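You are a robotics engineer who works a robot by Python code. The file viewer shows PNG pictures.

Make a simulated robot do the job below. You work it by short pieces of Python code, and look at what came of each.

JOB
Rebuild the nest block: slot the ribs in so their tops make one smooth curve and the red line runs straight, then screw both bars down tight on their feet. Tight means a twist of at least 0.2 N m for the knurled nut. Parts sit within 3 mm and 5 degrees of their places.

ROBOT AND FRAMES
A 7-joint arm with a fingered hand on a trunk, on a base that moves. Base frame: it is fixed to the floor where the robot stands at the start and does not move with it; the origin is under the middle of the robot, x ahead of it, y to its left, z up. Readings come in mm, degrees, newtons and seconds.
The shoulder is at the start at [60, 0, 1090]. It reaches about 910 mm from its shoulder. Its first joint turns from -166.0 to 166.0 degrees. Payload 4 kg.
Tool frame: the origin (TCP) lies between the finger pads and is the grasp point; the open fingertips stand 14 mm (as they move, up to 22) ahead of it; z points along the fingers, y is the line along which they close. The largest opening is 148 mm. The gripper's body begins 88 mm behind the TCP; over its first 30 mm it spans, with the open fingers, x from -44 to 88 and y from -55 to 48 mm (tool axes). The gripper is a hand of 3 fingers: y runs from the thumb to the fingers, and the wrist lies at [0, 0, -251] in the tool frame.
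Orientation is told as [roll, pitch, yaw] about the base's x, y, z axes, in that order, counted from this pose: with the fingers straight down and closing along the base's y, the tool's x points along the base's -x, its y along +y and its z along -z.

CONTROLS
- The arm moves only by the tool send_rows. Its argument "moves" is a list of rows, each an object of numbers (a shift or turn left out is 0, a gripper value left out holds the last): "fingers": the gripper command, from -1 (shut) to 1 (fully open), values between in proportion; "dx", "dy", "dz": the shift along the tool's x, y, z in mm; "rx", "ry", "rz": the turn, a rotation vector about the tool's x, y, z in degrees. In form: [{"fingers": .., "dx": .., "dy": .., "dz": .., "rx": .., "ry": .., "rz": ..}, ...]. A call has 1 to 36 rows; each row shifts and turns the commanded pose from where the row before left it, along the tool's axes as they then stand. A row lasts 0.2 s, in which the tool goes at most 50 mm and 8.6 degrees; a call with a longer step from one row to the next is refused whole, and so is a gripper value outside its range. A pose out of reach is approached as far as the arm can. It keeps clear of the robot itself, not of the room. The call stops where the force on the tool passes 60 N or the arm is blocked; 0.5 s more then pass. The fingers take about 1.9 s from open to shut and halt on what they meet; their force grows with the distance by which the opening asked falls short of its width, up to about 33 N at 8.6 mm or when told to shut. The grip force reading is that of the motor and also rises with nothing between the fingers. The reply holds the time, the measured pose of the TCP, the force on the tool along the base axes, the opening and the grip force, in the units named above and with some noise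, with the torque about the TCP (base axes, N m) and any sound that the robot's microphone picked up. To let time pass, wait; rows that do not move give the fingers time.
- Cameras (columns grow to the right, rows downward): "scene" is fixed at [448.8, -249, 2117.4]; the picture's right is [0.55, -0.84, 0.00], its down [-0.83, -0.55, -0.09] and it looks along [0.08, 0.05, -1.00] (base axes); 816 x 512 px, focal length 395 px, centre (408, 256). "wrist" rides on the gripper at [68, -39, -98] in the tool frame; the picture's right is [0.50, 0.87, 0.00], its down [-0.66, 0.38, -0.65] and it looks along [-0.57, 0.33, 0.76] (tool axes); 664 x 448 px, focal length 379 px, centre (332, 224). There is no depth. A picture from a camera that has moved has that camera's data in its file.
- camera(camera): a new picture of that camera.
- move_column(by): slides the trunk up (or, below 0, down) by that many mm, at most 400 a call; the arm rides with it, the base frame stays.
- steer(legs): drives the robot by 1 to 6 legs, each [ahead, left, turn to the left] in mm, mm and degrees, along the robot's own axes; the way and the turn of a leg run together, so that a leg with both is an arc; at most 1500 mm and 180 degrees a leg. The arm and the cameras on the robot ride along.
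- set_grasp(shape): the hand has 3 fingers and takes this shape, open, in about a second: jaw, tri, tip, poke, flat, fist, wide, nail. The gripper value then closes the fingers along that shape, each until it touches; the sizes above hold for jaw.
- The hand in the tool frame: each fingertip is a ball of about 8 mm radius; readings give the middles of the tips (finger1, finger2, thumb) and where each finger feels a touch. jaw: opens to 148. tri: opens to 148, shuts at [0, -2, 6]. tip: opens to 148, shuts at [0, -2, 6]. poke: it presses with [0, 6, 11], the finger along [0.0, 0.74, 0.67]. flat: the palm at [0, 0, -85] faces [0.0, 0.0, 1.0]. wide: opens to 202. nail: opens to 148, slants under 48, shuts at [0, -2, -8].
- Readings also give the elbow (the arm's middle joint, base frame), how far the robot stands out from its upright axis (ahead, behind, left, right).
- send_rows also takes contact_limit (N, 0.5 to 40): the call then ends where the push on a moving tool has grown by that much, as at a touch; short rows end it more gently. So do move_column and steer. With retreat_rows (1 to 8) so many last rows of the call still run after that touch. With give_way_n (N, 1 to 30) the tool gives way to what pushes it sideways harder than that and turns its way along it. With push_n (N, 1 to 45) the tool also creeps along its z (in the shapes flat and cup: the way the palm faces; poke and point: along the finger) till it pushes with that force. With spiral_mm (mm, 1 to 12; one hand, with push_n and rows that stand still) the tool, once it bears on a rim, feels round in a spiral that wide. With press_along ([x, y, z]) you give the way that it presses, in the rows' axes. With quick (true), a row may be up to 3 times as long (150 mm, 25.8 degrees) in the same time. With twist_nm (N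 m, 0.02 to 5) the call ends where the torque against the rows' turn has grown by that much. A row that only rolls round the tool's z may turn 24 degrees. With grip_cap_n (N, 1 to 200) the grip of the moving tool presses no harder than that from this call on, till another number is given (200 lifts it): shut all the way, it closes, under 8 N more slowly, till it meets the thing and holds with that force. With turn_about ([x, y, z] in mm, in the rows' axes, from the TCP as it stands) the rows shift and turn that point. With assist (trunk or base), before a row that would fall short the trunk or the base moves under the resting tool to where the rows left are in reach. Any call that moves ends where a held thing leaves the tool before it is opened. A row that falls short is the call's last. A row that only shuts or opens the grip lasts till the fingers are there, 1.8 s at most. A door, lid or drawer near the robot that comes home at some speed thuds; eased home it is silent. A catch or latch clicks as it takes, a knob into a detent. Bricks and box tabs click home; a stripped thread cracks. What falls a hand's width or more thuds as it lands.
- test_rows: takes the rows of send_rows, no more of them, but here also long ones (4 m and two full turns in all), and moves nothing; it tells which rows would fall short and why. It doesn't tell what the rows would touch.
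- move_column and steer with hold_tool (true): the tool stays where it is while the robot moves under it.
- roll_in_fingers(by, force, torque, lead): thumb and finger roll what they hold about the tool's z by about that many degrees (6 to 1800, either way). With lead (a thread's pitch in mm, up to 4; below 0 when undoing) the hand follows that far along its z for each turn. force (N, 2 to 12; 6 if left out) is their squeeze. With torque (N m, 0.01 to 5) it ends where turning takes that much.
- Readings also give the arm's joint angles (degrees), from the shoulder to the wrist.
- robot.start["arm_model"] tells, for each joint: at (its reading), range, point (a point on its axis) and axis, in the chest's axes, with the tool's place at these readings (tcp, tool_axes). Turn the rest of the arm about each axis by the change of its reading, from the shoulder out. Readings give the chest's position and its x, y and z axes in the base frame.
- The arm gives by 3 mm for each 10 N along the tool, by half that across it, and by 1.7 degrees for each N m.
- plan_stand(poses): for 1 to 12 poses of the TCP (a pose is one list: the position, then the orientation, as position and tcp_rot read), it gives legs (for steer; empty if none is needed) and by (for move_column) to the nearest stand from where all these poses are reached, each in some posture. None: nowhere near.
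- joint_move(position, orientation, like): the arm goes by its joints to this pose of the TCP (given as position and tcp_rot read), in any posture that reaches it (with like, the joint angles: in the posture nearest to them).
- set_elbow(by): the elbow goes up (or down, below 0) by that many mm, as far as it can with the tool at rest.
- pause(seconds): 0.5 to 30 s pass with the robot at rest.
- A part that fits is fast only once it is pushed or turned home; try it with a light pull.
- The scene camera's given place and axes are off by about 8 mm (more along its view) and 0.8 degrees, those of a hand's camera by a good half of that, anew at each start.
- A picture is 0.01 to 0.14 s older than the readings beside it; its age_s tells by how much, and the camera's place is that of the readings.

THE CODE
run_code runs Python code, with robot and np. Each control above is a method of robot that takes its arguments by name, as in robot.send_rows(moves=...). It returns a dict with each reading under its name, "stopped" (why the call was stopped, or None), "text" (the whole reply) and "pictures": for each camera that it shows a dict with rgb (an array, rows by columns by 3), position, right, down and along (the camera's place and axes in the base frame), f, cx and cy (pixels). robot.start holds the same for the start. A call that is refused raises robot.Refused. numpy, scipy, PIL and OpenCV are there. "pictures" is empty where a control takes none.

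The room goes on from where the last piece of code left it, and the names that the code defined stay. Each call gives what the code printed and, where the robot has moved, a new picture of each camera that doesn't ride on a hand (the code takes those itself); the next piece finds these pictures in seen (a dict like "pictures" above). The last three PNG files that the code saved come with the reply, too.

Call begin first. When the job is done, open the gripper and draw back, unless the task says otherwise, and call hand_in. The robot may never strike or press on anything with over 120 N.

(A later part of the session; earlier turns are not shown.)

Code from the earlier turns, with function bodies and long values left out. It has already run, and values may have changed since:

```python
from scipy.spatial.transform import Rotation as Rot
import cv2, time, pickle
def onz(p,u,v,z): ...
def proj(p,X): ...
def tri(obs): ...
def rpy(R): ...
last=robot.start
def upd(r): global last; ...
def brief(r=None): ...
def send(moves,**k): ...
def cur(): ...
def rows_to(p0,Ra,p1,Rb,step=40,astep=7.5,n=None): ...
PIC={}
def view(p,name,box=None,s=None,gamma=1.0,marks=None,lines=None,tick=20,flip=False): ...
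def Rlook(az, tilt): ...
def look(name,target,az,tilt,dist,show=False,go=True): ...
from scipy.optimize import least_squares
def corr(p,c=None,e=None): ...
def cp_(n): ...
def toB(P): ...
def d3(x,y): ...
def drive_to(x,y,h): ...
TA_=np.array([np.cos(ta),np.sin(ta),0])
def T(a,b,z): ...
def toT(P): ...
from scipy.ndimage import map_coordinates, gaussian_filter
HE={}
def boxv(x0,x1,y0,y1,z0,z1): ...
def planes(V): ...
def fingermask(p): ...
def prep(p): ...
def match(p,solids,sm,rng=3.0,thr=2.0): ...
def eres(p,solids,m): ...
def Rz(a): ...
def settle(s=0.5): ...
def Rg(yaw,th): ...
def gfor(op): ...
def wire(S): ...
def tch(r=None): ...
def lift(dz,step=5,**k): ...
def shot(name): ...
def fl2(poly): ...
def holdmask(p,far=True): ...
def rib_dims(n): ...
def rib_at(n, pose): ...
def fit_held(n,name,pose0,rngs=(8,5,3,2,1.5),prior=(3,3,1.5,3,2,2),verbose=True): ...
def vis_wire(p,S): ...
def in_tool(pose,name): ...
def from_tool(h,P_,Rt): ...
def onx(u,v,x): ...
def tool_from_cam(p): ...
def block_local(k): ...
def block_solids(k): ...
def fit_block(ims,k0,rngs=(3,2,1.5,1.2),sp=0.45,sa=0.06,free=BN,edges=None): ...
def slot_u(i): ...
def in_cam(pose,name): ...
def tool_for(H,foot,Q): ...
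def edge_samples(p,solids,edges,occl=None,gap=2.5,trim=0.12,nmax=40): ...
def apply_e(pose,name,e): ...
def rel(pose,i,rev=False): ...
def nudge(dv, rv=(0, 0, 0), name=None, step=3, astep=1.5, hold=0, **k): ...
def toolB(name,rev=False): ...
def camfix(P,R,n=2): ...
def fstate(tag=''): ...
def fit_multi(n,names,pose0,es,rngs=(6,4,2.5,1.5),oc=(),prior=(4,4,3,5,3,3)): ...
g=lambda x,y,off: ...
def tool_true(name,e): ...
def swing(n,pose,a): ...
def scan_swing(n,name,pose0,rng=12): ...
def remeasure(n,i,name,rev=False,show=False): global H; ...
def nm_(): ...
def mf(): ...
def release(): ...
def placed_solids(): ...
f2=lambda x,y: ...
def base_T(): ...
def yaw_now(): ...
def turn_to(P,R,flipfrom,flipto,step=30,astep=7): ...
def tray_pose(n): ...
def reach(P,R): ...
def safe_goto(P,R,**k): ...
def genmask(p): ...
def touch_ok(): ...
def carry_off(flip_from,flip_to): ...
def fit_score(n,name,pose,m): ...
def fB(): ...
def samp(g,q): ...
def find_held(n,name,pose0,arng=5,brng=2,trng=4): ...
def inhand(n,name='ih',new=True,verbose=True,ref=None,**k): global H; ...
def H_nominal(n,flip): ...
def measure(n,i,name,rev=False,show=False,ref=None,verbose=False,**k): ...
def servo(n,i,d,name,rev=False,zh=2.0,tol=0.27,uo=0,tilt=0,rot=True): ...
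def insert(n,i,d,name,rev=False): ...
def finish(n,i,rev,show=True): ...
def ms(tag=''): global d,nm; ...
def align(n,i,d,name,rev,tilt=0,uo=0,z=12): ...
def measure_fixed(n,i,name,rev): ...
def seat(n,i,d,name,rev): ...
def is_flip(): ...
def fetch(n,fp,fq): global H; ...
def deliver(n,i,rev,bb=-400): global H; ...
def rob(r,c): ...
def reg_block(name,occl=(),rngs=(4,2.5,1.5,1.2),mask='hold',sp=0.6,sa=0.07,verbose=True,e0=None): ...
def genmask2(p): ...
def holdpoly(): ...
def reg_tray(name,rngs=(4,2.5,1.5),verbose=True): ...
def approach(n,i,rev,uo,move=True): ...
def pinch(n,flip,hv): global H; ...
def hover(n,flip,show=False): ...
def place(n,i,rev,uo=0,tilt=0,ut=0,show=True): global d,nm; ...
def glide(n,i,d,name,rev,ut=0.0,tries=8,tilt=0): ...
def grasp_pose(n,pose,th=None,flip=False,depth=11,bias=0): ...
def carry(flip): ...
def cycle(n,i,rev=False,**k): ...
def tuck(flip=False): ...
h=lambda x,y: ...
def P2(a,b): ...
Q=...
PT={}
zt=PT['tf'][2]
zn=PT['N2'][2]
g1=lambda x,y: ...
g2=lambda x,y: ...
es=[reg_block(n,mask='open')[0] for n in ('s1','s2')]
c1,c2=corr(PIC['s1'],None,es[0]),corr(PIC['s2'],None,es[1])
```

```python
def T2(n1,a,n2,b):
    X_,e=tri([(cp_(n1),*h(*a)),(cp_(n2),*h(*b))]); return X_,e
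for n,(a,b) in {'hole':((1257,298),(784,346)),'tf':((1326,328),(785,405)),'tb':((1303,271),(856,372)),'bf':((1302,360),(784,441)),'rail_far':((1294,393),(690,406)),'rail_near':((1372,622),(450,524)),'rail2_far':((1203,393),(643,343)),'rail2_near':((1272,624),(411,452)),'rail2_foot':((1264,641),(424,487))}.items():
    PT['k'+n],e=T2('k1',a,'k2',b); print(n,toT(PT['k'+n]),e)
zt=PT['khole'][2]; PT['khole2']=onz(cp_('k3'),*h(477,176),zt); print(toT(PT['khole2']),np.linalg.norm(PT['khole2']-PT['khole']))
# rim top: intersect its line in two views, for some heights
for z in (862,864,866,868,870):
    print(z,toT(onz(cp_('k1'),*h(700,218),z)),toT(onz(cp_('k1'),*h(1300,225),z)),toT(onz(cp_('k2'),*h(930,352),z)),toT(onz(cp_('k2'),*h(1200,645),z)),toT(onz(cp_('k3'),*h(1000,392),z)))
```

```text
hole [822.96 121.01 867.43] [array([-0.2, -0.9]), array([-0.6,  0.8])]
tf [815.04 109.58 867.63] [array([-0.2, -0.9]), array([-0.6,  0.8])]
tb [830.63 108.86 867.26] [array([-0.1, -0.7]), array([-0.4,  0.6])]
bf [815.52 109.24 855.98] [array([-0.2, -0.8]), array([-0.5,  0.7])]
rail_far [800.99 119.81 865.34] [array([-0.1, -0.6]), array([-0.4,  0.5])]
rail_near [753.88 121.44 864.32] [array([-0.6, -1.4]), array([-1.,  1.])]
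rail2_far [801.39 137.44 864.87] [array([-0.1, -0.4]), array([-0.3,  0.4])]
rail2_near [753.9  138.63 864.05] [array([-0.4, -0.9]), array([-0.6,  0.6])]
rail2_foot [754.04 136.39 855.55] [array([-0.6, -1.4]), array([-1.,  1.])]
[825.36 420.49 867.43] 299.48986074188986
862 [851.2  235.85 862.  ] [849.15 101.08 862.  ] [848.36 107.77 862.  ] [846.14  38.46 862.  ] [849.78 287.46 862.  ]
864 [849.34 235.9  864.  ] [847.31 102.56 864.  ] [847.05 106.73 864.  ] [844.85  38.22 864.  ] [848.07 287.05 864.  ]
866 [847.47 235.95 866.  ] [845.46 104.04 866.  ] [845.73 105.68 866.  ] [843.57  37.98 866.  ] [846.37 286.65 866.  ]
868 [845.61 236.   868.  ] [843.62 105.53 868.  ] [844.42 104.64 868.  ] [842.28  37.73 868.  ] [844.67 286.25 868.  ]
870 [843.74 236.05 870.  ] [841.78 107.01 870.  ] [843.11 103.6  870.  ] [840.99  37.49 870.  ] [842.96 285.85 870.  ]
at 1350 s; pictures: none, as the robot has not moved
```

```python
BT=11.3; BW=16.; BL=324.
def bar_solid(pose):
    # pose: middle of the top face; local x along the bar
    Q=Rot.from_rotvec(pose[3:],degrees=True).as_matrix()
    return [boxv(-BL/2,BL/2,-BW/2,BW/2,-BT,0)@Q.T+pose[:3]]
def bar_from_holes(h1,h2):
    dv=h2-h1; return np.array([*((h1+h2)/2),0,0,np.degrees(np.arctan2(dv[1],dv[0]))])
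BARF=bar_from_holes(PT['hole'],PT['hole2']); BARK=bar_from_holes(PT['khole'],PT['khole2']); print(BARF,BARK)
safe_goto(T(640,250,1000),Rlook(0,40),quiet=True); send([{'fingers':gfor(52)}])
drive_to(*T(60,90,0)[:2],-7.8)
def bar_grip(pose,s,side,dz):
    # s: place along the bar; side=+1: tool x along the bar's +x; dz: ball middles under the top face
    Q=Rot.from_rotvec(pose[3:],degrees=True).as_matrix()
    R=Q@np.diag([side,-side,-1.]); c=pose[:3]+Q@np.array([s,0,-dz])
    return c-R@np.array([0,-5.,6]),R
P,R=bar_grip(BARF,0,1,3); print(P,rpy(R))
safe_goto(P+[0,0,90],R,quiet=True); safe_goto(P+[0,0,25],R,quiet=True,step=20); camfix(P+[0,0,25],R); settle(); shot('f0')
p=cp_('f0'); Pt,Rt=tool_from_cam(PIC['f0']); print(Pt-P,last['joint angles'])
view(p,'a',flip=True,lines=vis_wire(p,bar_solid(BARF)),marks=[Pt+Rt@np.array(t) for t in last['fingertips']])
```

```text
[571.6  203.63 868.2    0.     0.    81.64] [853.28 156.39 867.43   0.     0.    81.74]
base [71.0, 81.0, -7.9] None  tcp [600.3, 161.2, 998.5]
[576.55 202.9  871.2 ] [  0.     0.   -98.36]
[-1.06  1.11 24.34] [-25.8, 38.7, -2.5, 103.9, 3.2, 37.7, 22.1]
at 1362 s; pictures: scene, a.png
```

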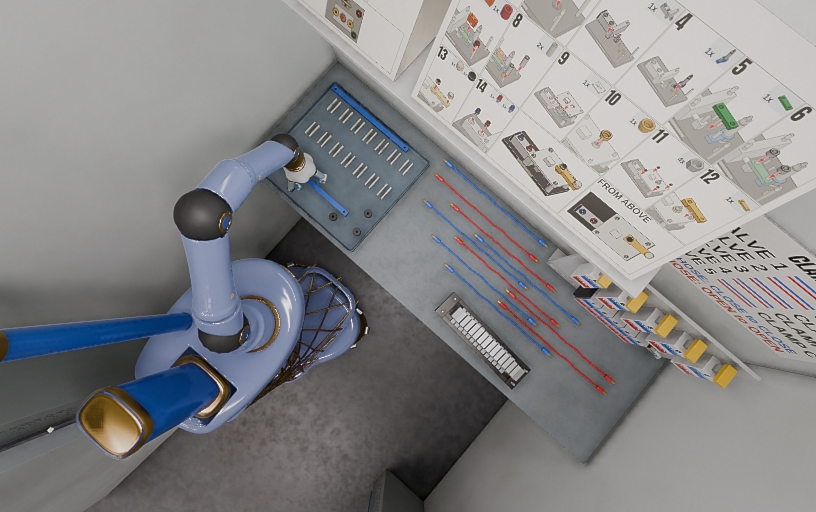

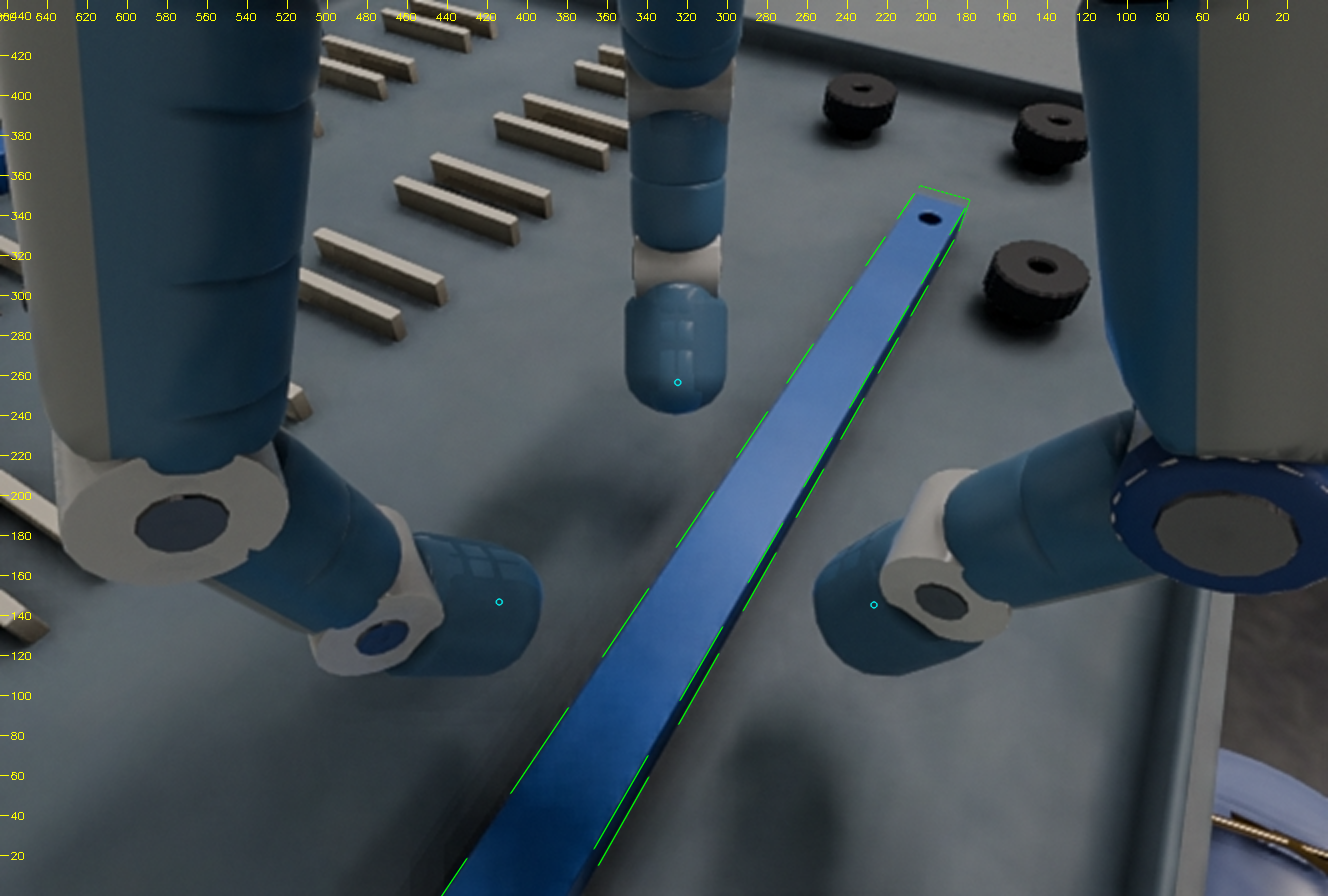

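```python
send(rows_to(Pt,Rt,P+[0,0,6],R,5)); settle()
r=send([{'dz':1.0}]*12,contact_limit=3); settle(); brief(r); fstate()
shot('f1'); Pt,Rt=tool_from_cam(PIC['f1']); print('tcp at floor',Pt)
send([{'dz':-1.2}]); settle(); fstate()
for op in [36,30,26,22,17]:
    send([{'fingers':gfor(op)}]); settle(); fstate(op)
settle(2); fstate()
```

```text
t 1366.3 pos [577.5, 200.8, 868.6] rot [0.0, -0.1, -98.6] F [0.4, 0.7, 1.7] T [0.02, -0.04, 0.02] open 52.4 gf 0.1 stop stopped in row 12: the force on the tool changed by as much as was asked; the commanded pose now lies on the row's line, as far along as the tool got
 t 1366.9 op 52.8 gf 0.1 [[28.9, 16.9, 5.9], [-29.1, 17.2, 6.6], [-0.2, -34.5, 5.5]] [-0.17, -0.4, 0.94] ['touch: [[28.8, 15.9, 14.6], [-28.6, 16.4, 14.6], -]']
tcp at floor [577.35 201.03 869.18]
 t 1368.0 op 52.8 gf 0.1 [[30.1, 16.8, 6.2], [-29.1, 17.2, 6.6], [-0.2, -34.5, 5.5]] [0.01, 0.25, 0.2] []
36 t 1369.8 op 35.0 gf 0.1 [[22.6, 12.7, 6.3], [-22.5, 13.4, 6.4], [-0.1, -25.6, 5.7]] [0.39, -0.18, -0.18] []
30 t 1371.2 op 29.3 gf 0.1 [[19.7, 12.3, 5.7], [-19.9, 10.7, 5.6], [-0.2, -23.8, 5.8]] [0.07, 0.06, 0.03] []
26 t 1372.5 op 25.7 gf 0.0 [[18.0, 11.5, 5.9], [-18.0, 10.5, 5.8], [-0.8, -20.5, 6.5]] [0.32, -0.02, -0.38] []
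22 t 1373.7 op 21.9 gf 3.9 [[9.8, 9.7, 3.0], [-10.2, 8.7, 3.3], [0.5, -19.0, 5.9]] [-0.05, -0.09, 0.3] ['touch: [[10.1, 3.0, 5.2], [-10.6, 3.3, 4.8], [-0.6, -13.6, 5.7]]']
17 t 1375.1 op 19.4 gf 11.6 [[6.1, 7.8, 1.8], [-6.5, 8.4, 2.1], [-0.2, -18.0, 6.2]] [0.43, 0.25, 2.13] ['touch: [[4.0, 4.5, 4.7], [-2.1, 4.6, 5.0], [0.0, -12.8, 5.4]]']
 t 1377.1 op 19.0 gf 9.5 [[6.1, 7.8, 1.8], [-6.5, 8.4, 2.1], [-0.2, -18.0, 6.2]] [0.45, 0.1, 2.59] ['touch: [[4.0, 5.4, 4.5], [-4.3, 4.7, 4.6], [-0.4, -13.5, 6.4]]']
at 1377 s; pictures: scene
```

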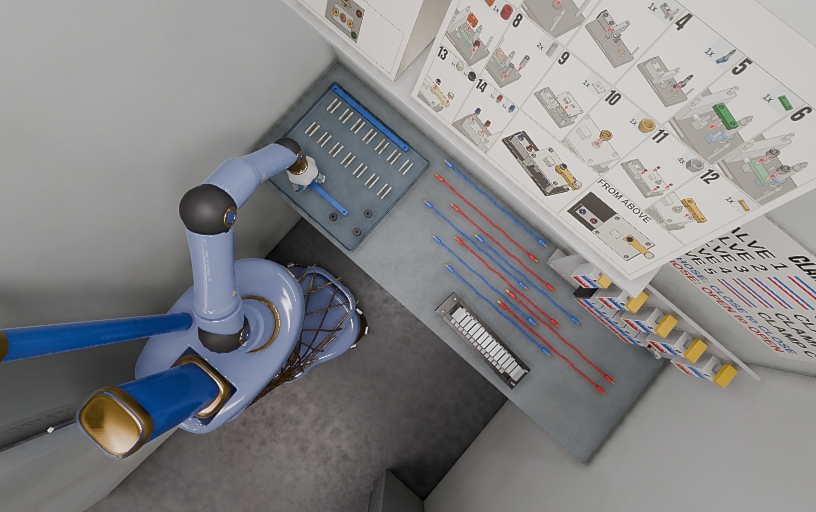

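```python
shot('f2'); p=cp_('f2'); Pt,Rt=tool_from_cam(PIC['f2']); print(Pt)
view(p,'a',flip=True,gamma=.7,box=(130,0,560,400),lines=vis_wire(p,bar_solid(BARF)),marks=[Pt+Rt@np.array(t) for t in last['fingertips']])
```

```text
[576.77 201.96 871.63]
at 1377 s; pictures: a.png
```

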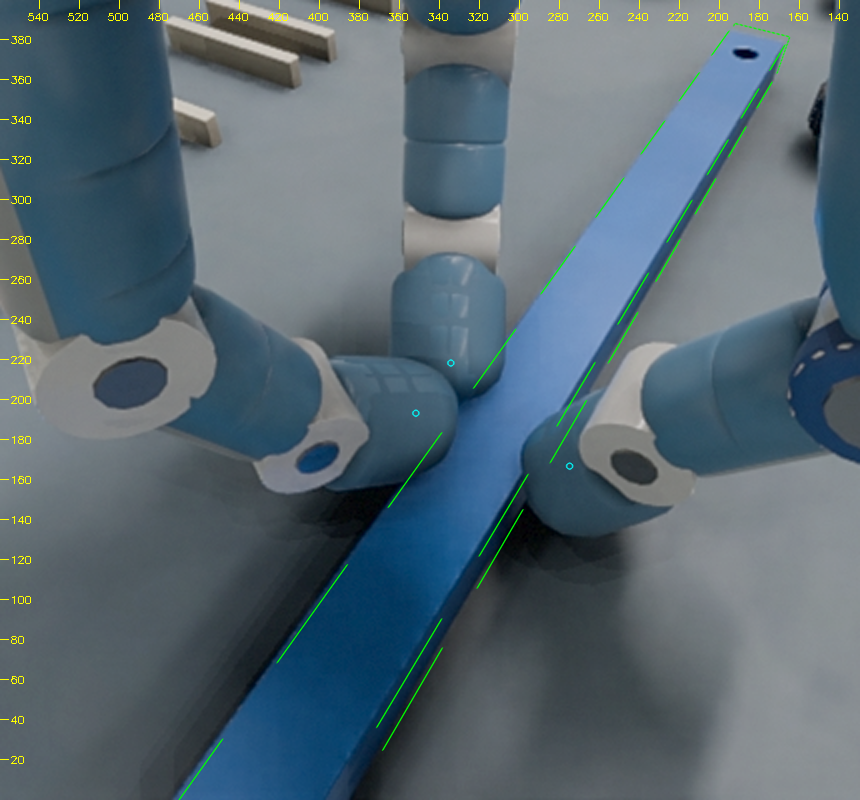

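```python
send([{'dz':-1.5}]*4); settle(1); fstate('6 up')
settle(4); fstate('wait')
shot('f3'); p=cp_('f3'); Pt,Rt=tool_from_cam(PIC['f3']); print(Pt)
view(p,'a',flip=True,gamma=.7,box=(130,0,560,400),lines=vis_wire(p,bar_solid(BARF+[0,0,5,0,0,0])))
```

```text
6 up t 1379.4 op 18.5 gf 3.9 [[9.7, 8.6, 3.9], [-10.0, 8.9, 4.3], [0.7, -16.8, 6.6]] [-0.32, -1.05, -1.41] ['touch: [[9.7, 3.7, 12.7], [-9.8, 4.0, 13.1], [0.1, -11.3, 8.1]]']
wait t 1383.4 op 16.2 gf 1.4 [[11.9, 8.5, 5.5], [-12.1, 8.8, 5.4], [0.7, -16.8, 6.6]] [-0.06, -0.36, -0.27] ['touch: [[12.7, 3.7, 12.8], [-11.5, 4.1, 14.8], [-0.2, -10.3, 7.8]]']
[575.94 201.44 877.2 ]
at 1383 s; pictures: scene, a.png
```

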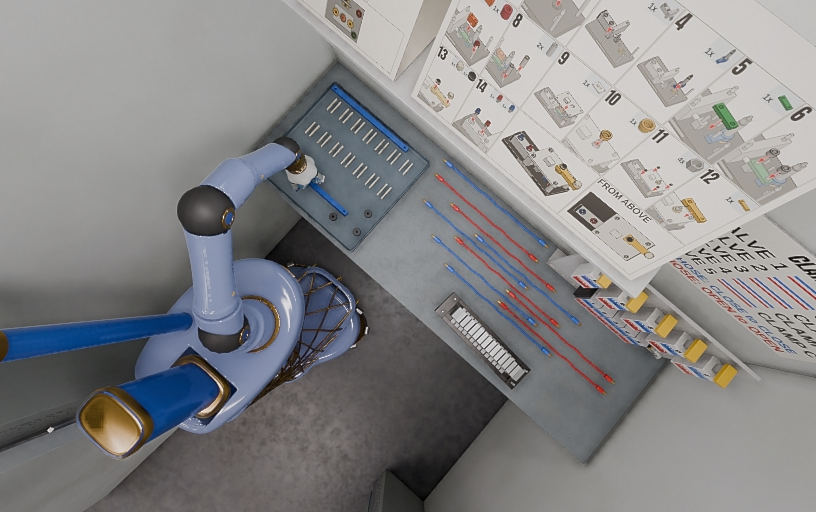

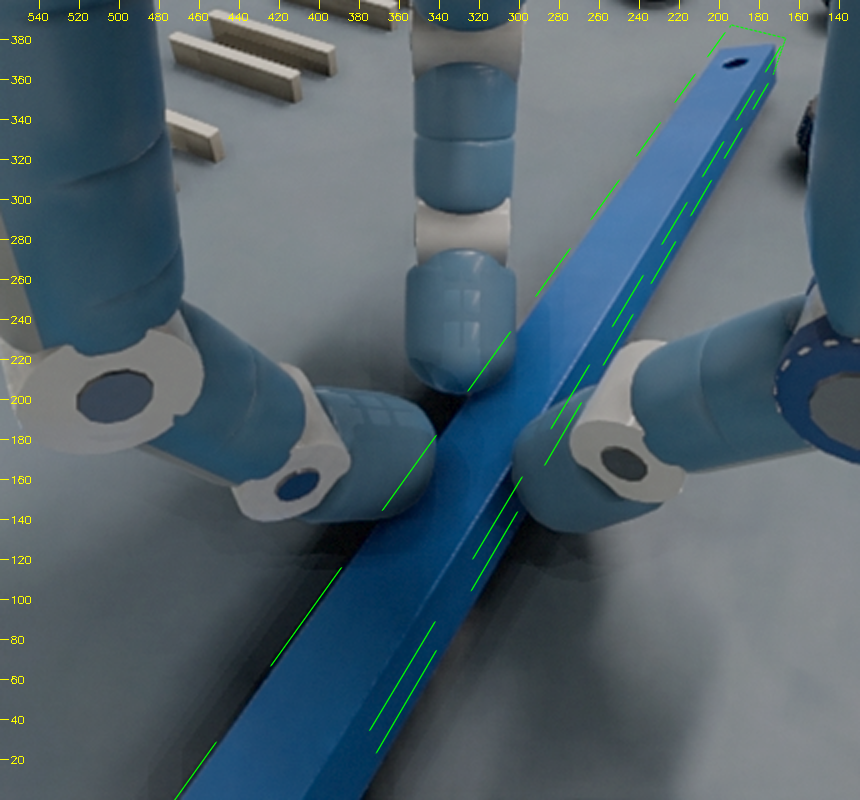

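```python
send([{'dz':1.0}]*3); send([{'fingers':gfor(30)}]); settle(2); send([{'fingers':gfor(50)}]); settle(2); fstate()
send([{'dz':-10}]*5); settle()
r=upd(robot.set_grasp(shape='nail')); send([{'fingers':gfor(34)}]); settle(1.5); fstate()
shot('f4'); p=cp_('f4'); Pt,Rt=tool_from_cam(PIC['f4']); print(Pt)
view(p,'a',flip=True,gamma=.7,lines=vis_wire(p,bar_solid(BARF)),marks=[Pt+Rt@np.array(t) for t in last['fingertips']])
```

```text
t 1390.6 op 48.5 gf 0.0 [[30.1, 15.6, 6.2], [-28.3, 16.0, 6.6], [-0.3, -33.3, 6.3]] [0.3, -0.11, 0.13] []
 t 1397.6 op 34.0 gf 0.1 [[21.4, 12.1, -9.2], [-21.2, 12.0, -9.5], [0.5, -24.7, -7.5]] [0.15, 0.02, -0.03] []
[578.11 203.08 922.93]
at 1398 s; pictures: scene, a.png
```

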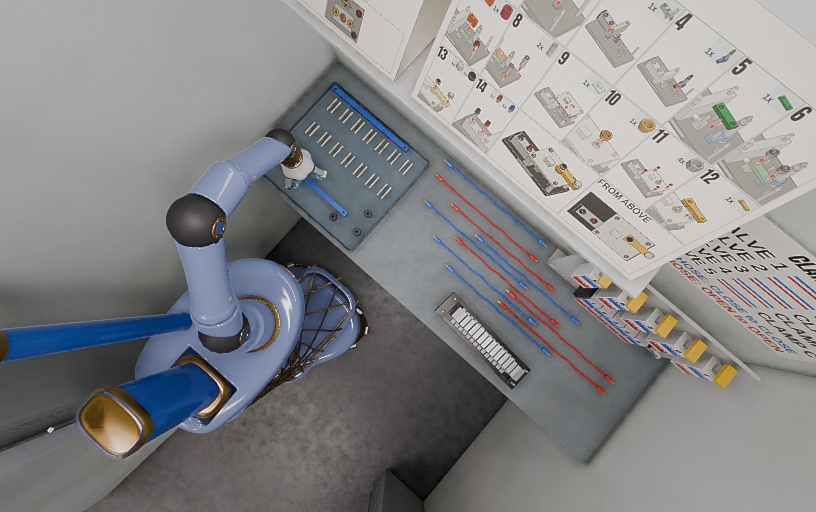

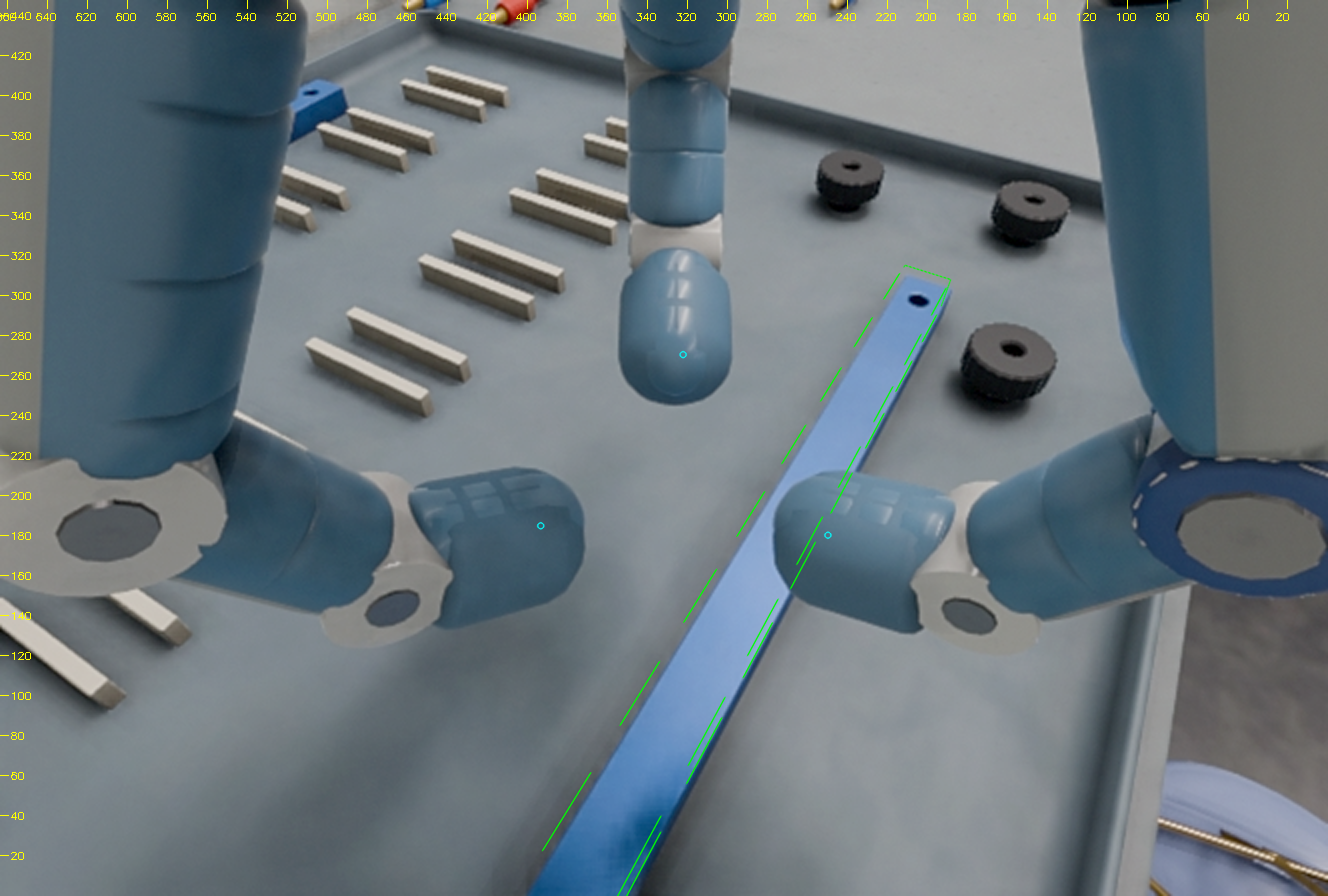

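```python
def blueimg(p):
    if 'bl' not in p:
        a=p['rgb'].astype(np.float32); p['bl']=gaussian_filter(100*(a[...,2]-a[...,0])/(a[...,2]+a[...,0]+20),0.6)
    return p['bl']
def nailmask(p):
    m=genmask(p).astype(np.uint8); return cv2.dilate(m,np.ones((7,7),np.uint8))>0
def match_circle(p,c,Q,rad,rng,n=20,mask=None,sign=0):
    th=np.arange(n)*2*np.pi/n; L=np.stack([np.cos(th),np.sin(th),0*th],1); G=prep(p); g=(G[0]+G[1]+G[2])/3
    q=proj(p,c+rad*L@Q.T); tq=proj(p,c+rad*(L+0.01*np.stack([-np.sin(th),np.cos(th),0*th],1))@Q.T)-q
    tq/=np.linalg.norm(tq,axis=1)[:,None]; nn=np.stack([tq[:,1],-tq[:,0]],1); nn*=np.sign(((q-proj(p,c))*nn).sum(1))[:,None]
    ss=np.arange(-rng,rng+.01,.2); v=map_coordinates(g,[(q[:,None,1]+nn[:,None,1]*ss)-.5,(q[:,None,0]+nn[:,None,0]*ss)-.5],order=3,prefilter=False,mode='nearest')
    gr=np.gradient(v,.2,axis=1); gr=gr*sign if sign else np.abs(gr); k=(gr*np.exp(-.5*(ss/rng)**2)).argmax(1); val=gr[np.arange(n),k]
    ok=(val>2.5)&(k>0)&(k<len(ss)-1)&(q[:,0]>3)&(q[:,0]<660)&(q[:,1]>3)&(q[:,1]<444)
    if mask is not None: ok[ok]&=~mask[q[ok,1].astype(int),q[ok,0].astype(int)]
    return L[ok],(q+nn*ss[k][:,None])[ok],nn[ok],np.clip(val[ok]/8,.25,1)
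def cres(p,c,Q,rad,m):
    L,q,nn,w=m
    if len(L)==0: return np.zeros(0)
    return ((proj(p,c+rad*L@Q.T)-q)*nn).sum(1)*w
BAR_E=[(0,a,b) for a,b in HE]
def fit_bar(name,pose0,prior=(4,4,.3,.1,.1,1.5),rngs=(9,6,4,2.5,1.5),e=None,occl=None,verbose=True,about=0.):
    p0=PIC[name]; prep(p0); p=corr(p0,None,e); p['mask']=nailmask(p0) if p0['tips'][2][1]>-70 else fingermask(p0)
    Q0=Rot.from_rotvec(pose0[3:],degrees=True); piv=np.array([about,0,0]); c0=pose0[:3]+Q0.apply(piv)
    def mk(x):
        Q=Q0*Rot.from_rotvec(x[3:],degrees=True); return np.concatenate([c0+Q0.apply(x[:3])-Q.apply(piv),Q.as_rotvec(degrees=True)])
    def holes(ps):
        Q=Rot.from_rotvec(ps[3:],degrees=True).as_matrix(); return [(ps[:3]+Q[:,0]*s,Q) for s in(-150,150)]
    pb=dict(p); pb['g']=[blueimg(p0)*3]*3
    x=np.zeros(6)
    # the long edges are cut into pieces, as they may pass beside the camera
    def pieces(ps):
        Q=Rot.from_rotvec(ps[3:],degrees=True).as_matrix(); xs=np.linspace(-BL/2,BL/2,10)
        return [boxv(a,b,-BW/2,BW/2,-BT,0)@Q.T+ps[:3] for a,b in zip(xs[:-1],xs[1:])]
    E_=[(s,a,b) for s in range(9) for a,b in [(0,4),(1,5),(2,6),(3,7)]]+[(0,a,b) for a,b in [(0,1),(2,3),(0,2),(1,3)]]+[(8,a,b) for a,b in [(4,5),(6,7),(4,6),(5,7)]]
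    for rng in rngs:
        ps=mk(x); S=pieces(ps); sm=edge_samples(p,S,E_,occl,gap=4,trim=.05)
        if rng>3:
            # only the outline while far off
            o=np.array(p['position']); keep=[]
            for s_,a,b,t in sm:
                N,D=planes(S[int(s_)]); keep.append(((N@o-D)[HE[tuple(sorted((int(a),int(b))))]]>0).sum()==1)
            m=match(pb,S,sm[np.array(keep)],rng,thr=2.5); mc=[]
        else:
            m=match(p,S,sm,rng,thr=2.5); mc=[(j,match_circle(p,c,Q,3.6,rng,mask=p['mask'],sign=1)) for j,(c,Q) in enumerate(holes(ps)) if (c-p['position'])@p['along']>40]
        def res(x):
            ps=mk(x); hs=holes(ps)
            return np.concatenate([rob(np.concatenate([eres(p,pieces(ps),m)]+[1.5*cres(p,*hs[j],3.6,mm) for j,mm in mc])/.6,max(.7,rng/1.5)),x/np.array(prior)])
        s=least_squares(res,x); x=s.x
    sd=np.sqrt(np.diag(np.linalg.inv(s.jac.T@s.jac)))
    if verbose: print('bar',len(m[0]),[len(mm[0]) for j,mm in mc],'med %.2f'%(np.median(abs(s.fun[:-6]))*.6),'d',x,'sd',sd)
    return mk(x)
def bar_wire(p,pose):
    Q=Rot.from_rotvec(pose[3:],degrees=True).as_matrix(); L=[(a,b) for a,b in vis_wire(p,bar_solid(pose)) if min((a-p['position'])@p['along'],(b-p['position'])@p['along'])>25]
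    th=np.linspace(0,2*np.pi,13)
    for s in(-150,150):
        c=[pose[:3]+Q@np.array([s+3.6*np.cos(t),3.6*np.sin(t),0]) for t in th]
        if (c[0]-p['position'])@p['along']>25: L+=list(zip(c[:-1],c[1:]))
    return L
b0=BARF.copy(); b0[2]=866.3; b0[:3]-=3*TA_
BARF=fit_bar('f4',b0,prior=(2,4,1.5,.1,.1,1.5)); print(BARF,toT(BARF[:3]))
view(p,'a',flip=True,gamma=.7,box=(130,0,450,340),s=3,lines=bar_wire(p,BARF))
```

```text
bar 123 [20, 0] med 0.11 d [-1.69 -1.88 -2.69  0.01 -0.   -0.14] sd [0.75 0.08 0.47 0.1  0.1  0.03]
[570.24 202.09 863.61   0.01   0.01  81.5 ] [537.54 277.61 863.61]
at 1398 s; pictures: a.png
```

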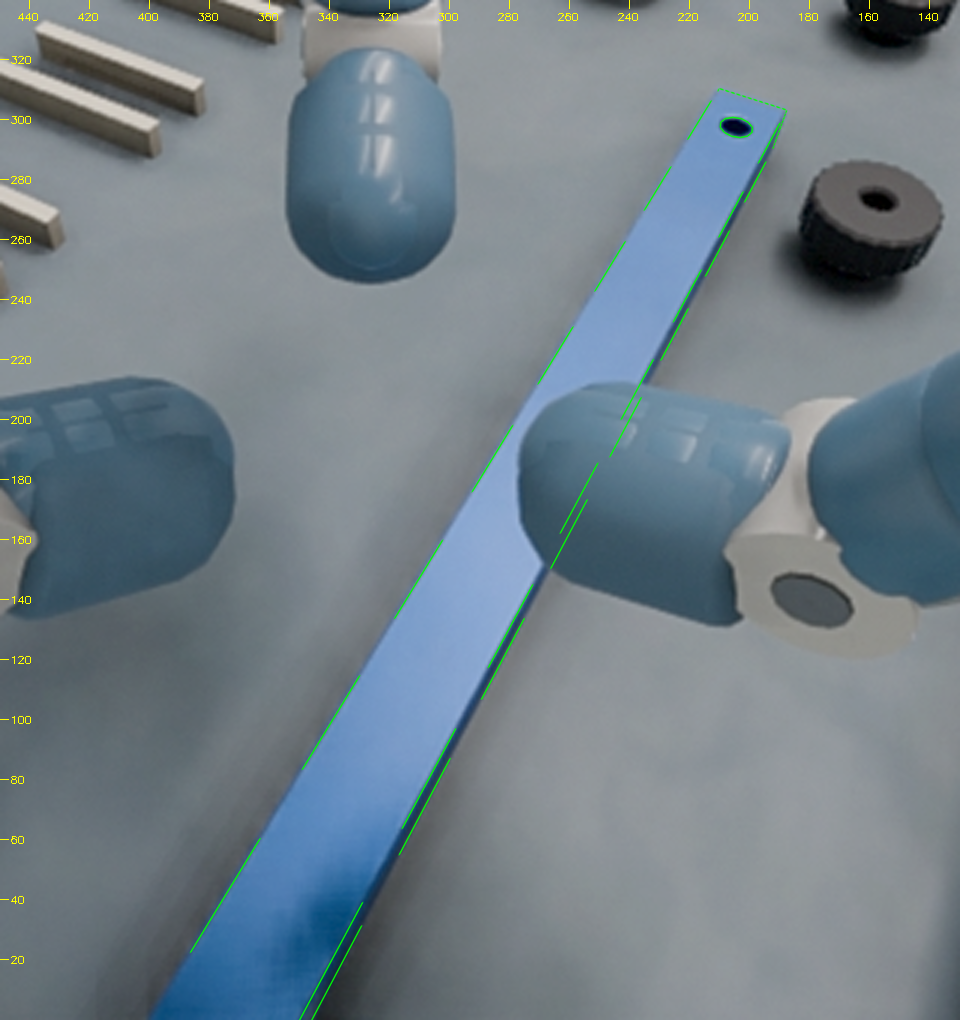

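```python
BW=15.7
BARF=fit_bar('f4',b0,prior=(2,4,1.5,.1,.1,1.5)); print(BARF,toT(BARF[:3]))
send([{'fingers':gfor(42)}])
P,R=bar_grip(BARF,0,1,3); P[2]=875
send(rows_to(Pt,Rt,P,R,8)); settle(1); shot('f5'); Pt,Rt=tool_from_cam(PIC['f5'])
bb=fit_bar('f5',BARF,prior=(2,3,1.5,.1,.1,.5)); print('bar in tool',Rt.T@(bb[:3]-Pt)); fstate()
P,R=bar_grip(bb,0,1,3); P[2]=Pt[2]-8; send(rows_to(Pt,Rt,P,Rt,4)); settle()
r=send([{'dz':1.0}]*18,contact_limit=3); settle(); fstate(); shot('_'); print(tool_from_cam(PIC['_'])[0],r['stopped'])
```

```text
bar 141 [20, 0] med 0.08 d [ 1.46 -1.49 -0.36  0.01 -0.04 -0.13] sd [0.71 0.07 0.43 0.1  0.1  0.03]
[570.32 205.26 865.94   0.03  -0.03  81.51] [537.18 280.77 865.94]
bar 287 [20, 0] med 0.13 d [ 1.54  0.07  0.99  0.07 -0.15 -0.06] sd [0.64 0.05 0.19 0.09 0.09 0.03]
bar in tool [ 2.38 -5.13  6.81]
 t 1401.2 op 40.6 gf 0.0 [[24.9, 13.9, -7.6], [-24.3, 15.0, -7.6], [-0.5, -28.6, -7.6]] [0.09, 0.06, 0.06] []
 t 1407.1 op 41.8 gf 0.1 [[25.0, 15.0, -8.4], [-24.3, 15.0, -7.6], [-0.5, -28.6, -7.6]] [-0.38, -0.17, 0.94] ['touch: [[23.3, 9.3, -0.8], -, -]']
[572.51 206.12 853.83] stopped in row 18: the force on the tool changed by as much as was asked; the commanded pose now lies on the row's line, as far along as the tool got
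at 1407 s; pictures: scene
```

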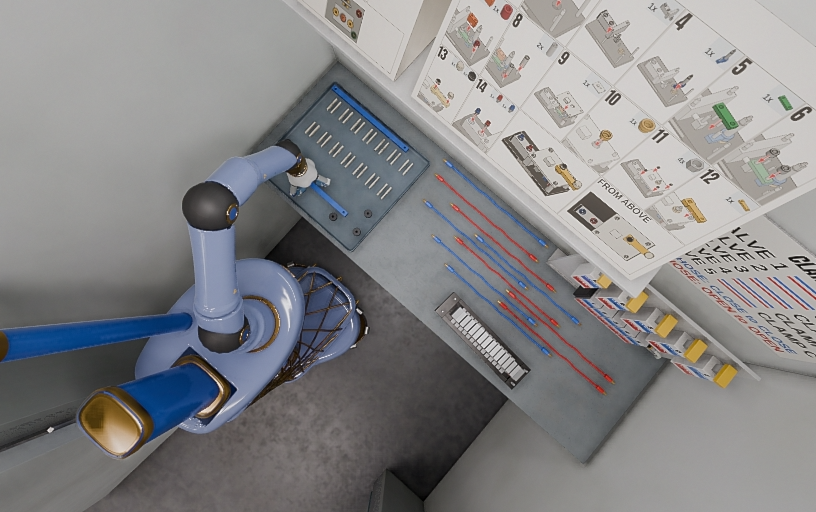

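```python
shot('nb0')
view(PIC['nb0'],'a',None,2,flip=True)
print(BARF, BARK)
print(cur())
```

```text
[570.32 205.26 865.94   0.03  -0.03  81.51] [853.28 156.39 867.43   0.     0.    81.74]
(array([573.5, 204.8, 853.7]), array([[ 0.15,  0.99, -0.  ],
       [ 0.99, -0.15, -0.  ],
       [-0.  , -0.  , -1.  ]]))
at 1407 s; pictures: a.png
```

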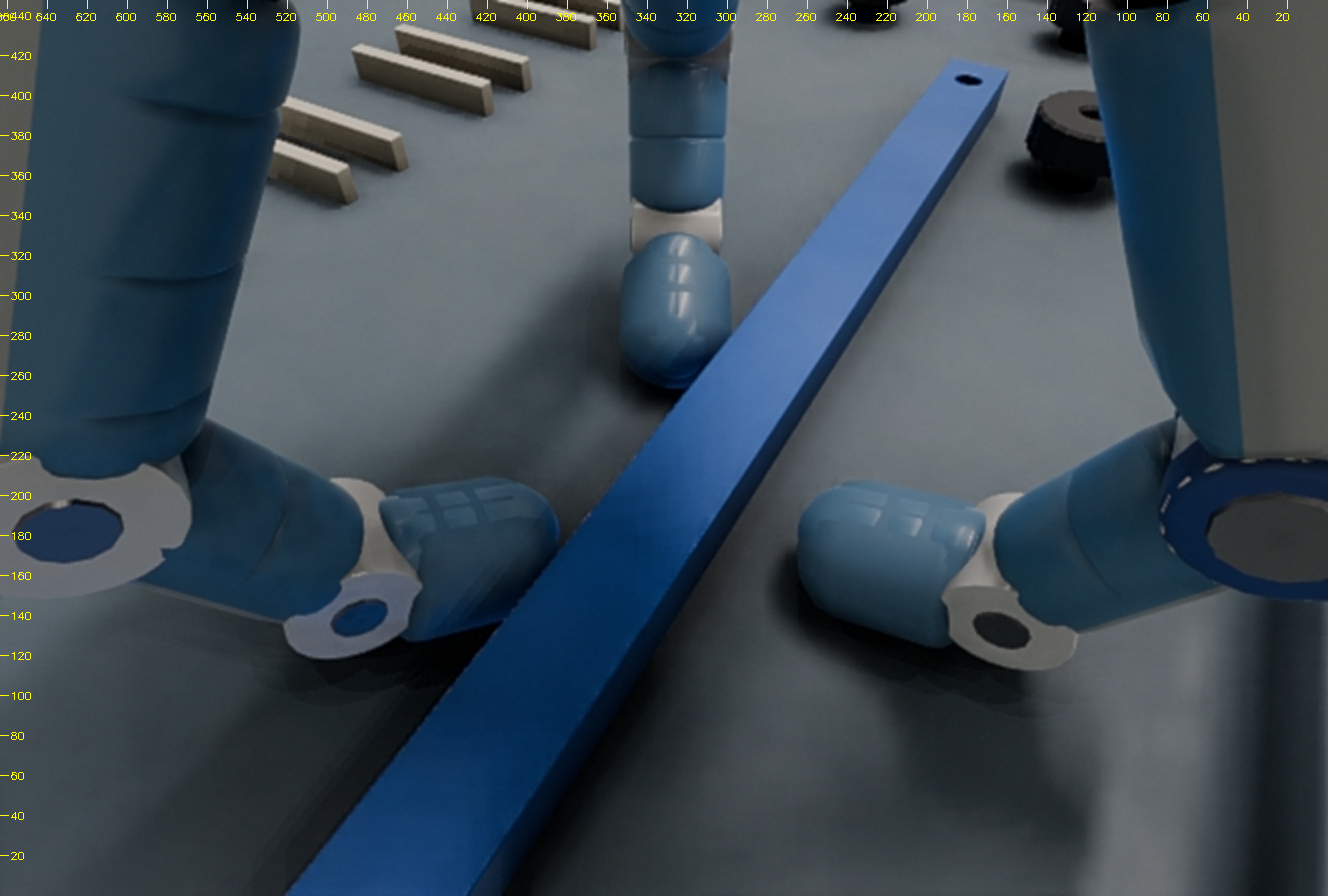

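```python
r=send([{'fingers':-1}],grip_cap_n=6,push_n=3)
print(r['text'])
r=send([{}]*4)
print(r['text'])
shot('nb1')
view(PIC['nb1'],'a',None,2,flip=True)
```

```text
t: 1408.2
position: [573.4, 204.7, 853.4]
tcp_rot: [-0.1, -0.1, -98.6]
force: [0.3, 0.3, 4.1]
torque: [0.01, 0.02, 0.02]
opening: 23.5
gripper_force: 0.2
shape: nail
fingertips: [[16.3, 10.6, -8.0], [-16.3, 9.9, -7.8], [0.2, -19.9, -7.9]]
touch: [[15.0, 6.5, -5.4], [-14.6, 4.2, -5.1], [-0.3, -15.7, -4.4]]
joint angles: [-26.4, 43.7, -2.4, 104.2, 3.0, 32.2, 22.8]
elbow: [378.7, 155.3, 1359.4]
joints allow a turn about the tool's z of: [190.0, -250.0]
trunk travel left (down, up): [-576.0, 14.0]
robot x, y, heading: [71.3, 81.0, -7.9]
stands out: [536.0, 340.0, 309.0, 320.0]
chest position: [72.6, 78.5, 1139.4]
chest axes: [[0.9909, -0.1347, 0.0001], [0.1347, 0.9909, -0.0001], [-0.0001, 0.0001, 1.0]]
t: 1409.4
position: [573.0, 204.0, 853.5]
tcp_rot: [-0.1, -0.1, -98.6]
force: [-0.1, 0.7, 3.4]
mean force: [-0.18, 0.44, 2.53]
torque: [-0.01, -0.02, 0.03]
opening: 19.7
gripper_force: 5.7
shape: nail
fingertips: [[9.1, 7.6, -9.5], [-11.5, 8.1, -10.2], [0.3, -19.4, -9.0]]
touch: [[8.0, 2.2, -5.6], [-11.5, 0.6, -8.0], [0.7, -15.7, -7.4]]
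joint angles: [-26.4, 43.8, -2.4, 104.2, 3.0, 32.2, 22.9]
elbow: [379.1, 153.2, 1357.8]
joints allow a turn about the tool's z of: [190.0, -250.0]
trunk travel left (down, up): [-576.0, 14.0]
robot x, y, heading: [71.2, 81.0, -7.9]
stands out: [535.0, 340.0, 309.0, 320.0]
chest position: [72.5, 78.5, 1139.4]
chest axes: [[0.9909, -0.1347, 0.0001], [0.1347, 0.9909, -0.0001], [-0.0001, 0.0001, 1.0]]
at 1409 s; pictures: scene, a.png
```

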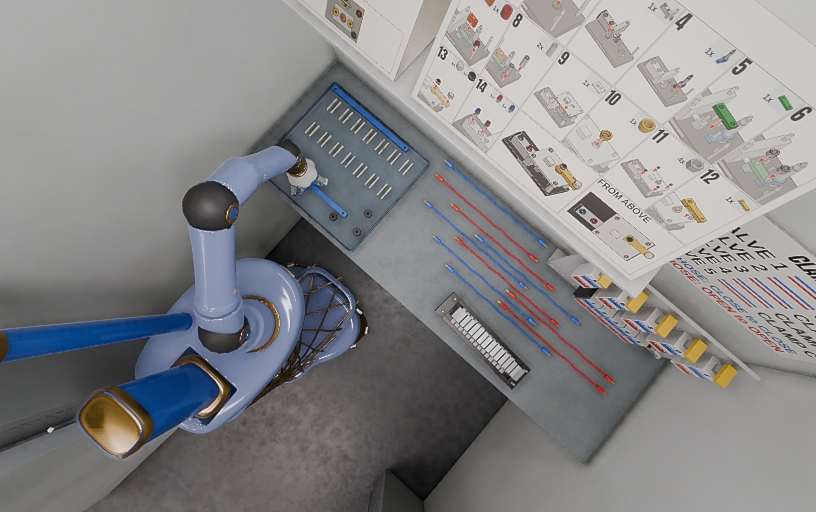

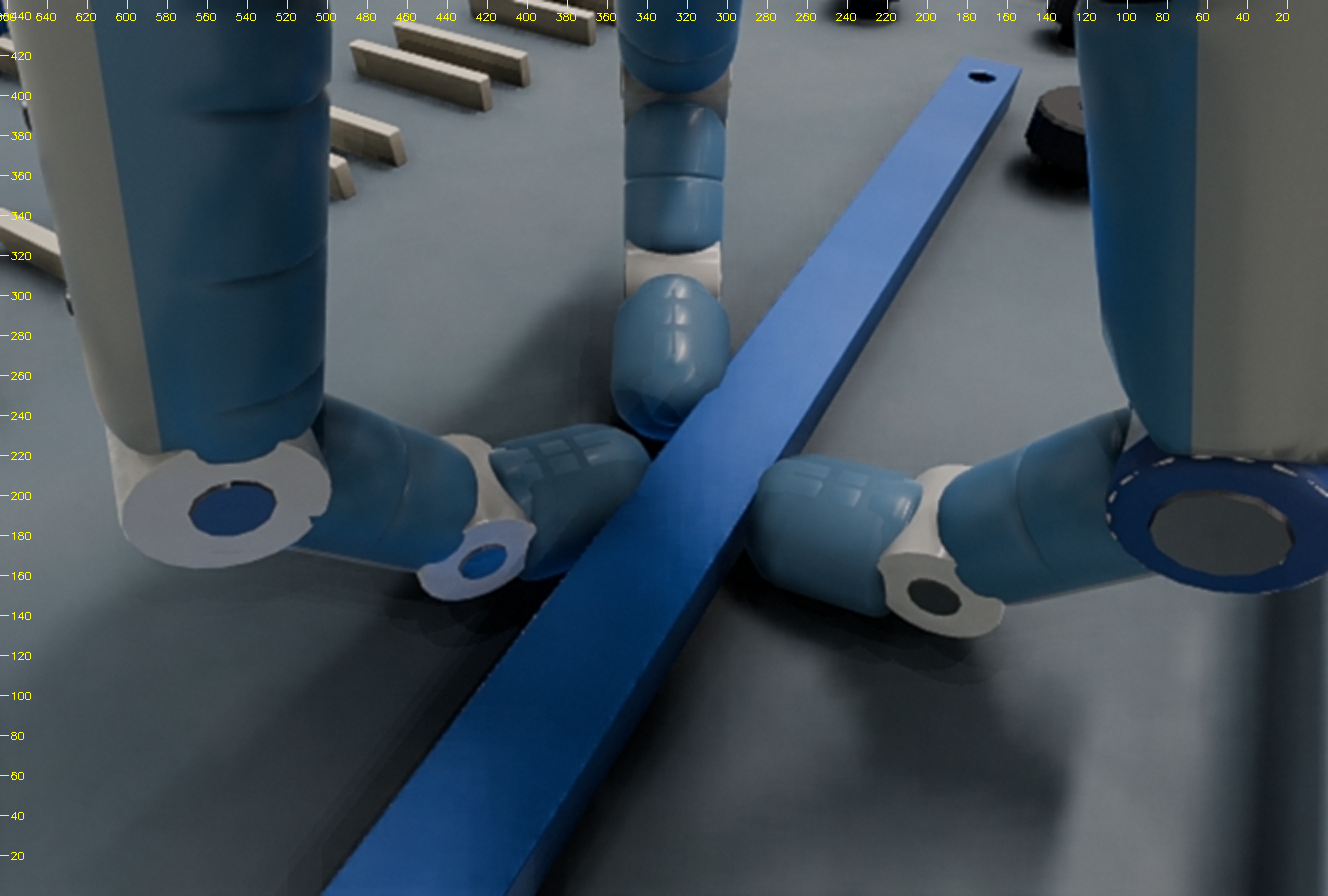

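```python
settle(1.0); fstate('a')
lift(6,step=2); settle(0.8); fstate('b'); print(mf())
shot('nb2')
view(PIC['nb2'],'a',None,2,flip=True)
```

```text
a t 1410.4 op 19.7 gf 5.8 [[9.1, 7.6, -9.5], [-11.5, 8.1, -10.2], [0.3, -19.4, -9.0]] [-1.11, 0.17, 2.94] ['touch: [[7.3, 1.0, -4.1], [-12.3, 0.8, -8.6], [0.6, -16.1, -6.9]]']
b t 1412.2 op 18.5 gf 5.3 [[10.9, 7.3, -8.6], [-12.8, 8.2, -9.9], [0.4, -20.5, -8.3]] [0.23, -0.06, -1.45] ['touch: [[8.6, 0.7, -4.2], [-12.9, 1.7, -10.0], [0.1, -15.2, -7.8]]']
[ 0.23 -0.06 -1.45]
at 1412 s; pictures: scene, a.png
```

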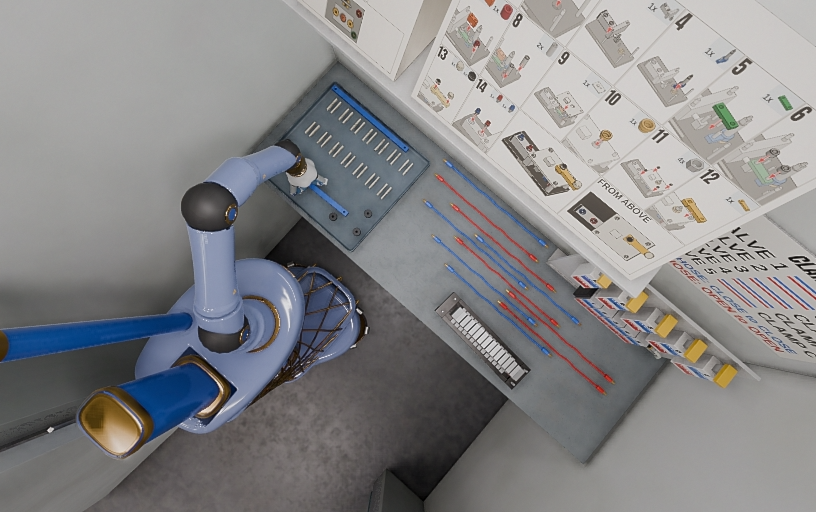

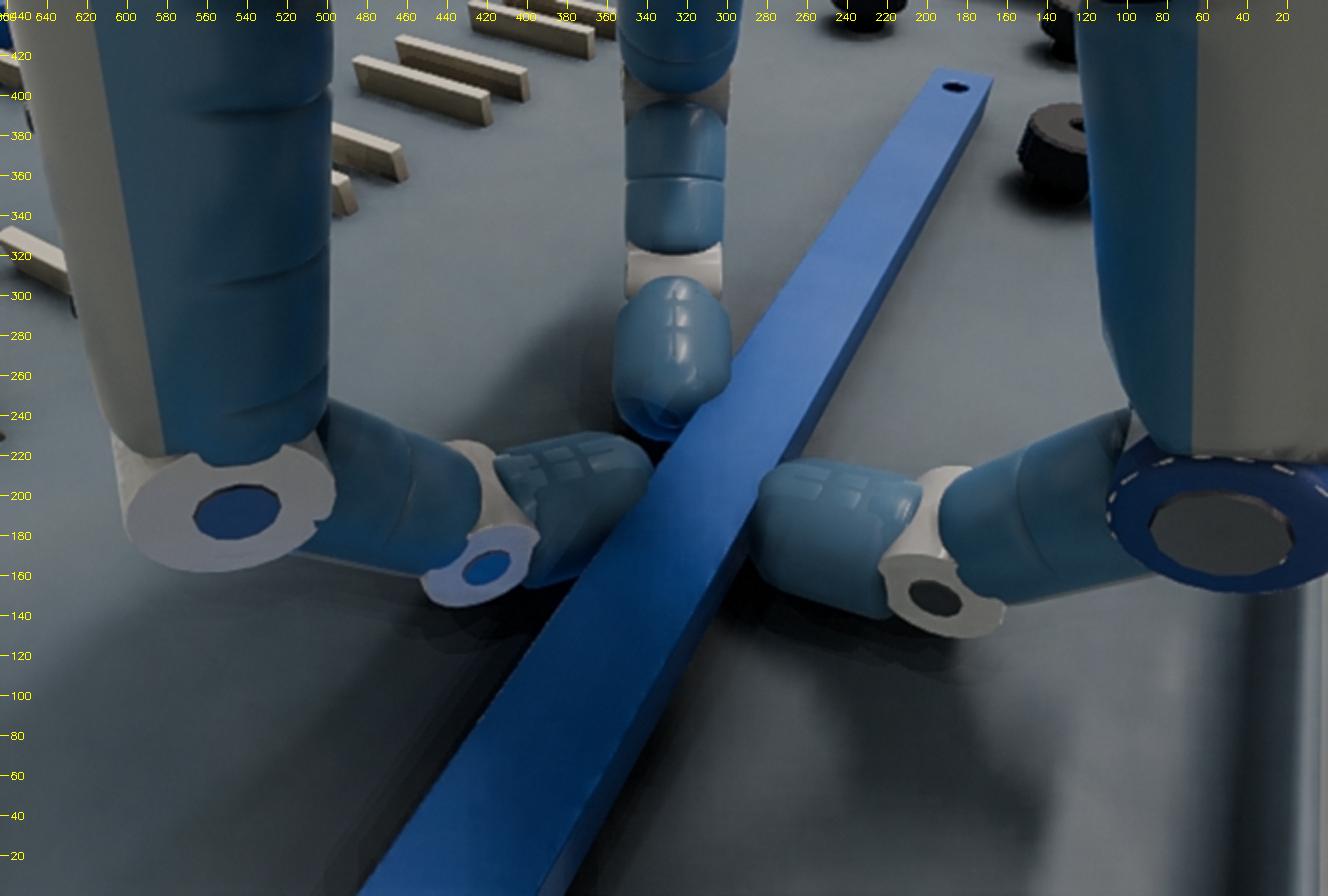

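```python
def bar_in_tool(pose,name,e=None):
    P,R=tool_from_cam(PIC[name]) if e is None else tool_true(name,e)
    Q=Rot.from_rotvec(pose[3:],degrees=True).as_matrix()
    return R.T@(pose[:3]-P), R.T@Q
def bar_from_tool(c,Qt,name,e=None):
    P,R=tool_from_cam(PIC[name]) if e is None else tool_true(name,e)
    return np.concatenate([P+R@c,Rot.from_matrix(R@Qt).as_rotvec(degrees=True)])
def eul(Qt): return Rot.from_matrix(Qt@np.diag([1,-1,-1.])).as_euler('xyz',degrees=True)
p0=BARF.copy(); p0[2]+=4; p0[5]+=3
b2=fit_bar('nb2',p0,prior=(4,4,3,4,3,4)); print(b2)
c,Qt=bar_in_tool(b2,'nb2'); print(c,eul(Qt))
send([{'fingers':-1}]+[{}]*4,grip_cap_n=12); settle(1.5); fstate()
shot('nb3')
b3=fit_bar('nb3',b2,prior=(4,4,3,4,3,4)); print(b3)
c,Qt=bar_in_tool(b3,'nb3'); print(c,eul(Qt))
view(cp_('nb3'),'a',None,2,flip=True,lines=bar_wire(cp_('nb3'),b3))
```

```text
bar 140 [20] med 0.47 d [-0.81  3.13  1.88 -0.99 -1.86 -1.29] sd [1.75 0.17 0.51 0.62 0.23 0.07]
[567.13 204.76 871.82   0.6   -2.26  83.21]
[ -1.9   -4.77 -14.61] [-0.95  1.99 -1.71]
 t 1414.8 op 17.9 gf 12.0 [[8.3, 6.3, -8.8], [-11.6, 7.2, -10.2], [0.1, -21.0, -7.3]] [0.03, -0.06, -1.43] ['touch: [[7.0, 0.3, -3.4], [-10.2, -0.1, -6.5], [-0.3, -16.0, -6.9]]']
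bar 78 [0] med 0.15 d [ 0.17  2.35 -0.72 -0.54 -0.75 -0.96] sd [3.94 1.11 2.71 3.71 1.06 0.42]
[564.83 205.22 871.07   0.71  -3.25  82.24]
[ -1.8   -7.1  -13.88] [-1.46  2.74 -0.77]
at 1415 s; pictures: scene, a.png
```

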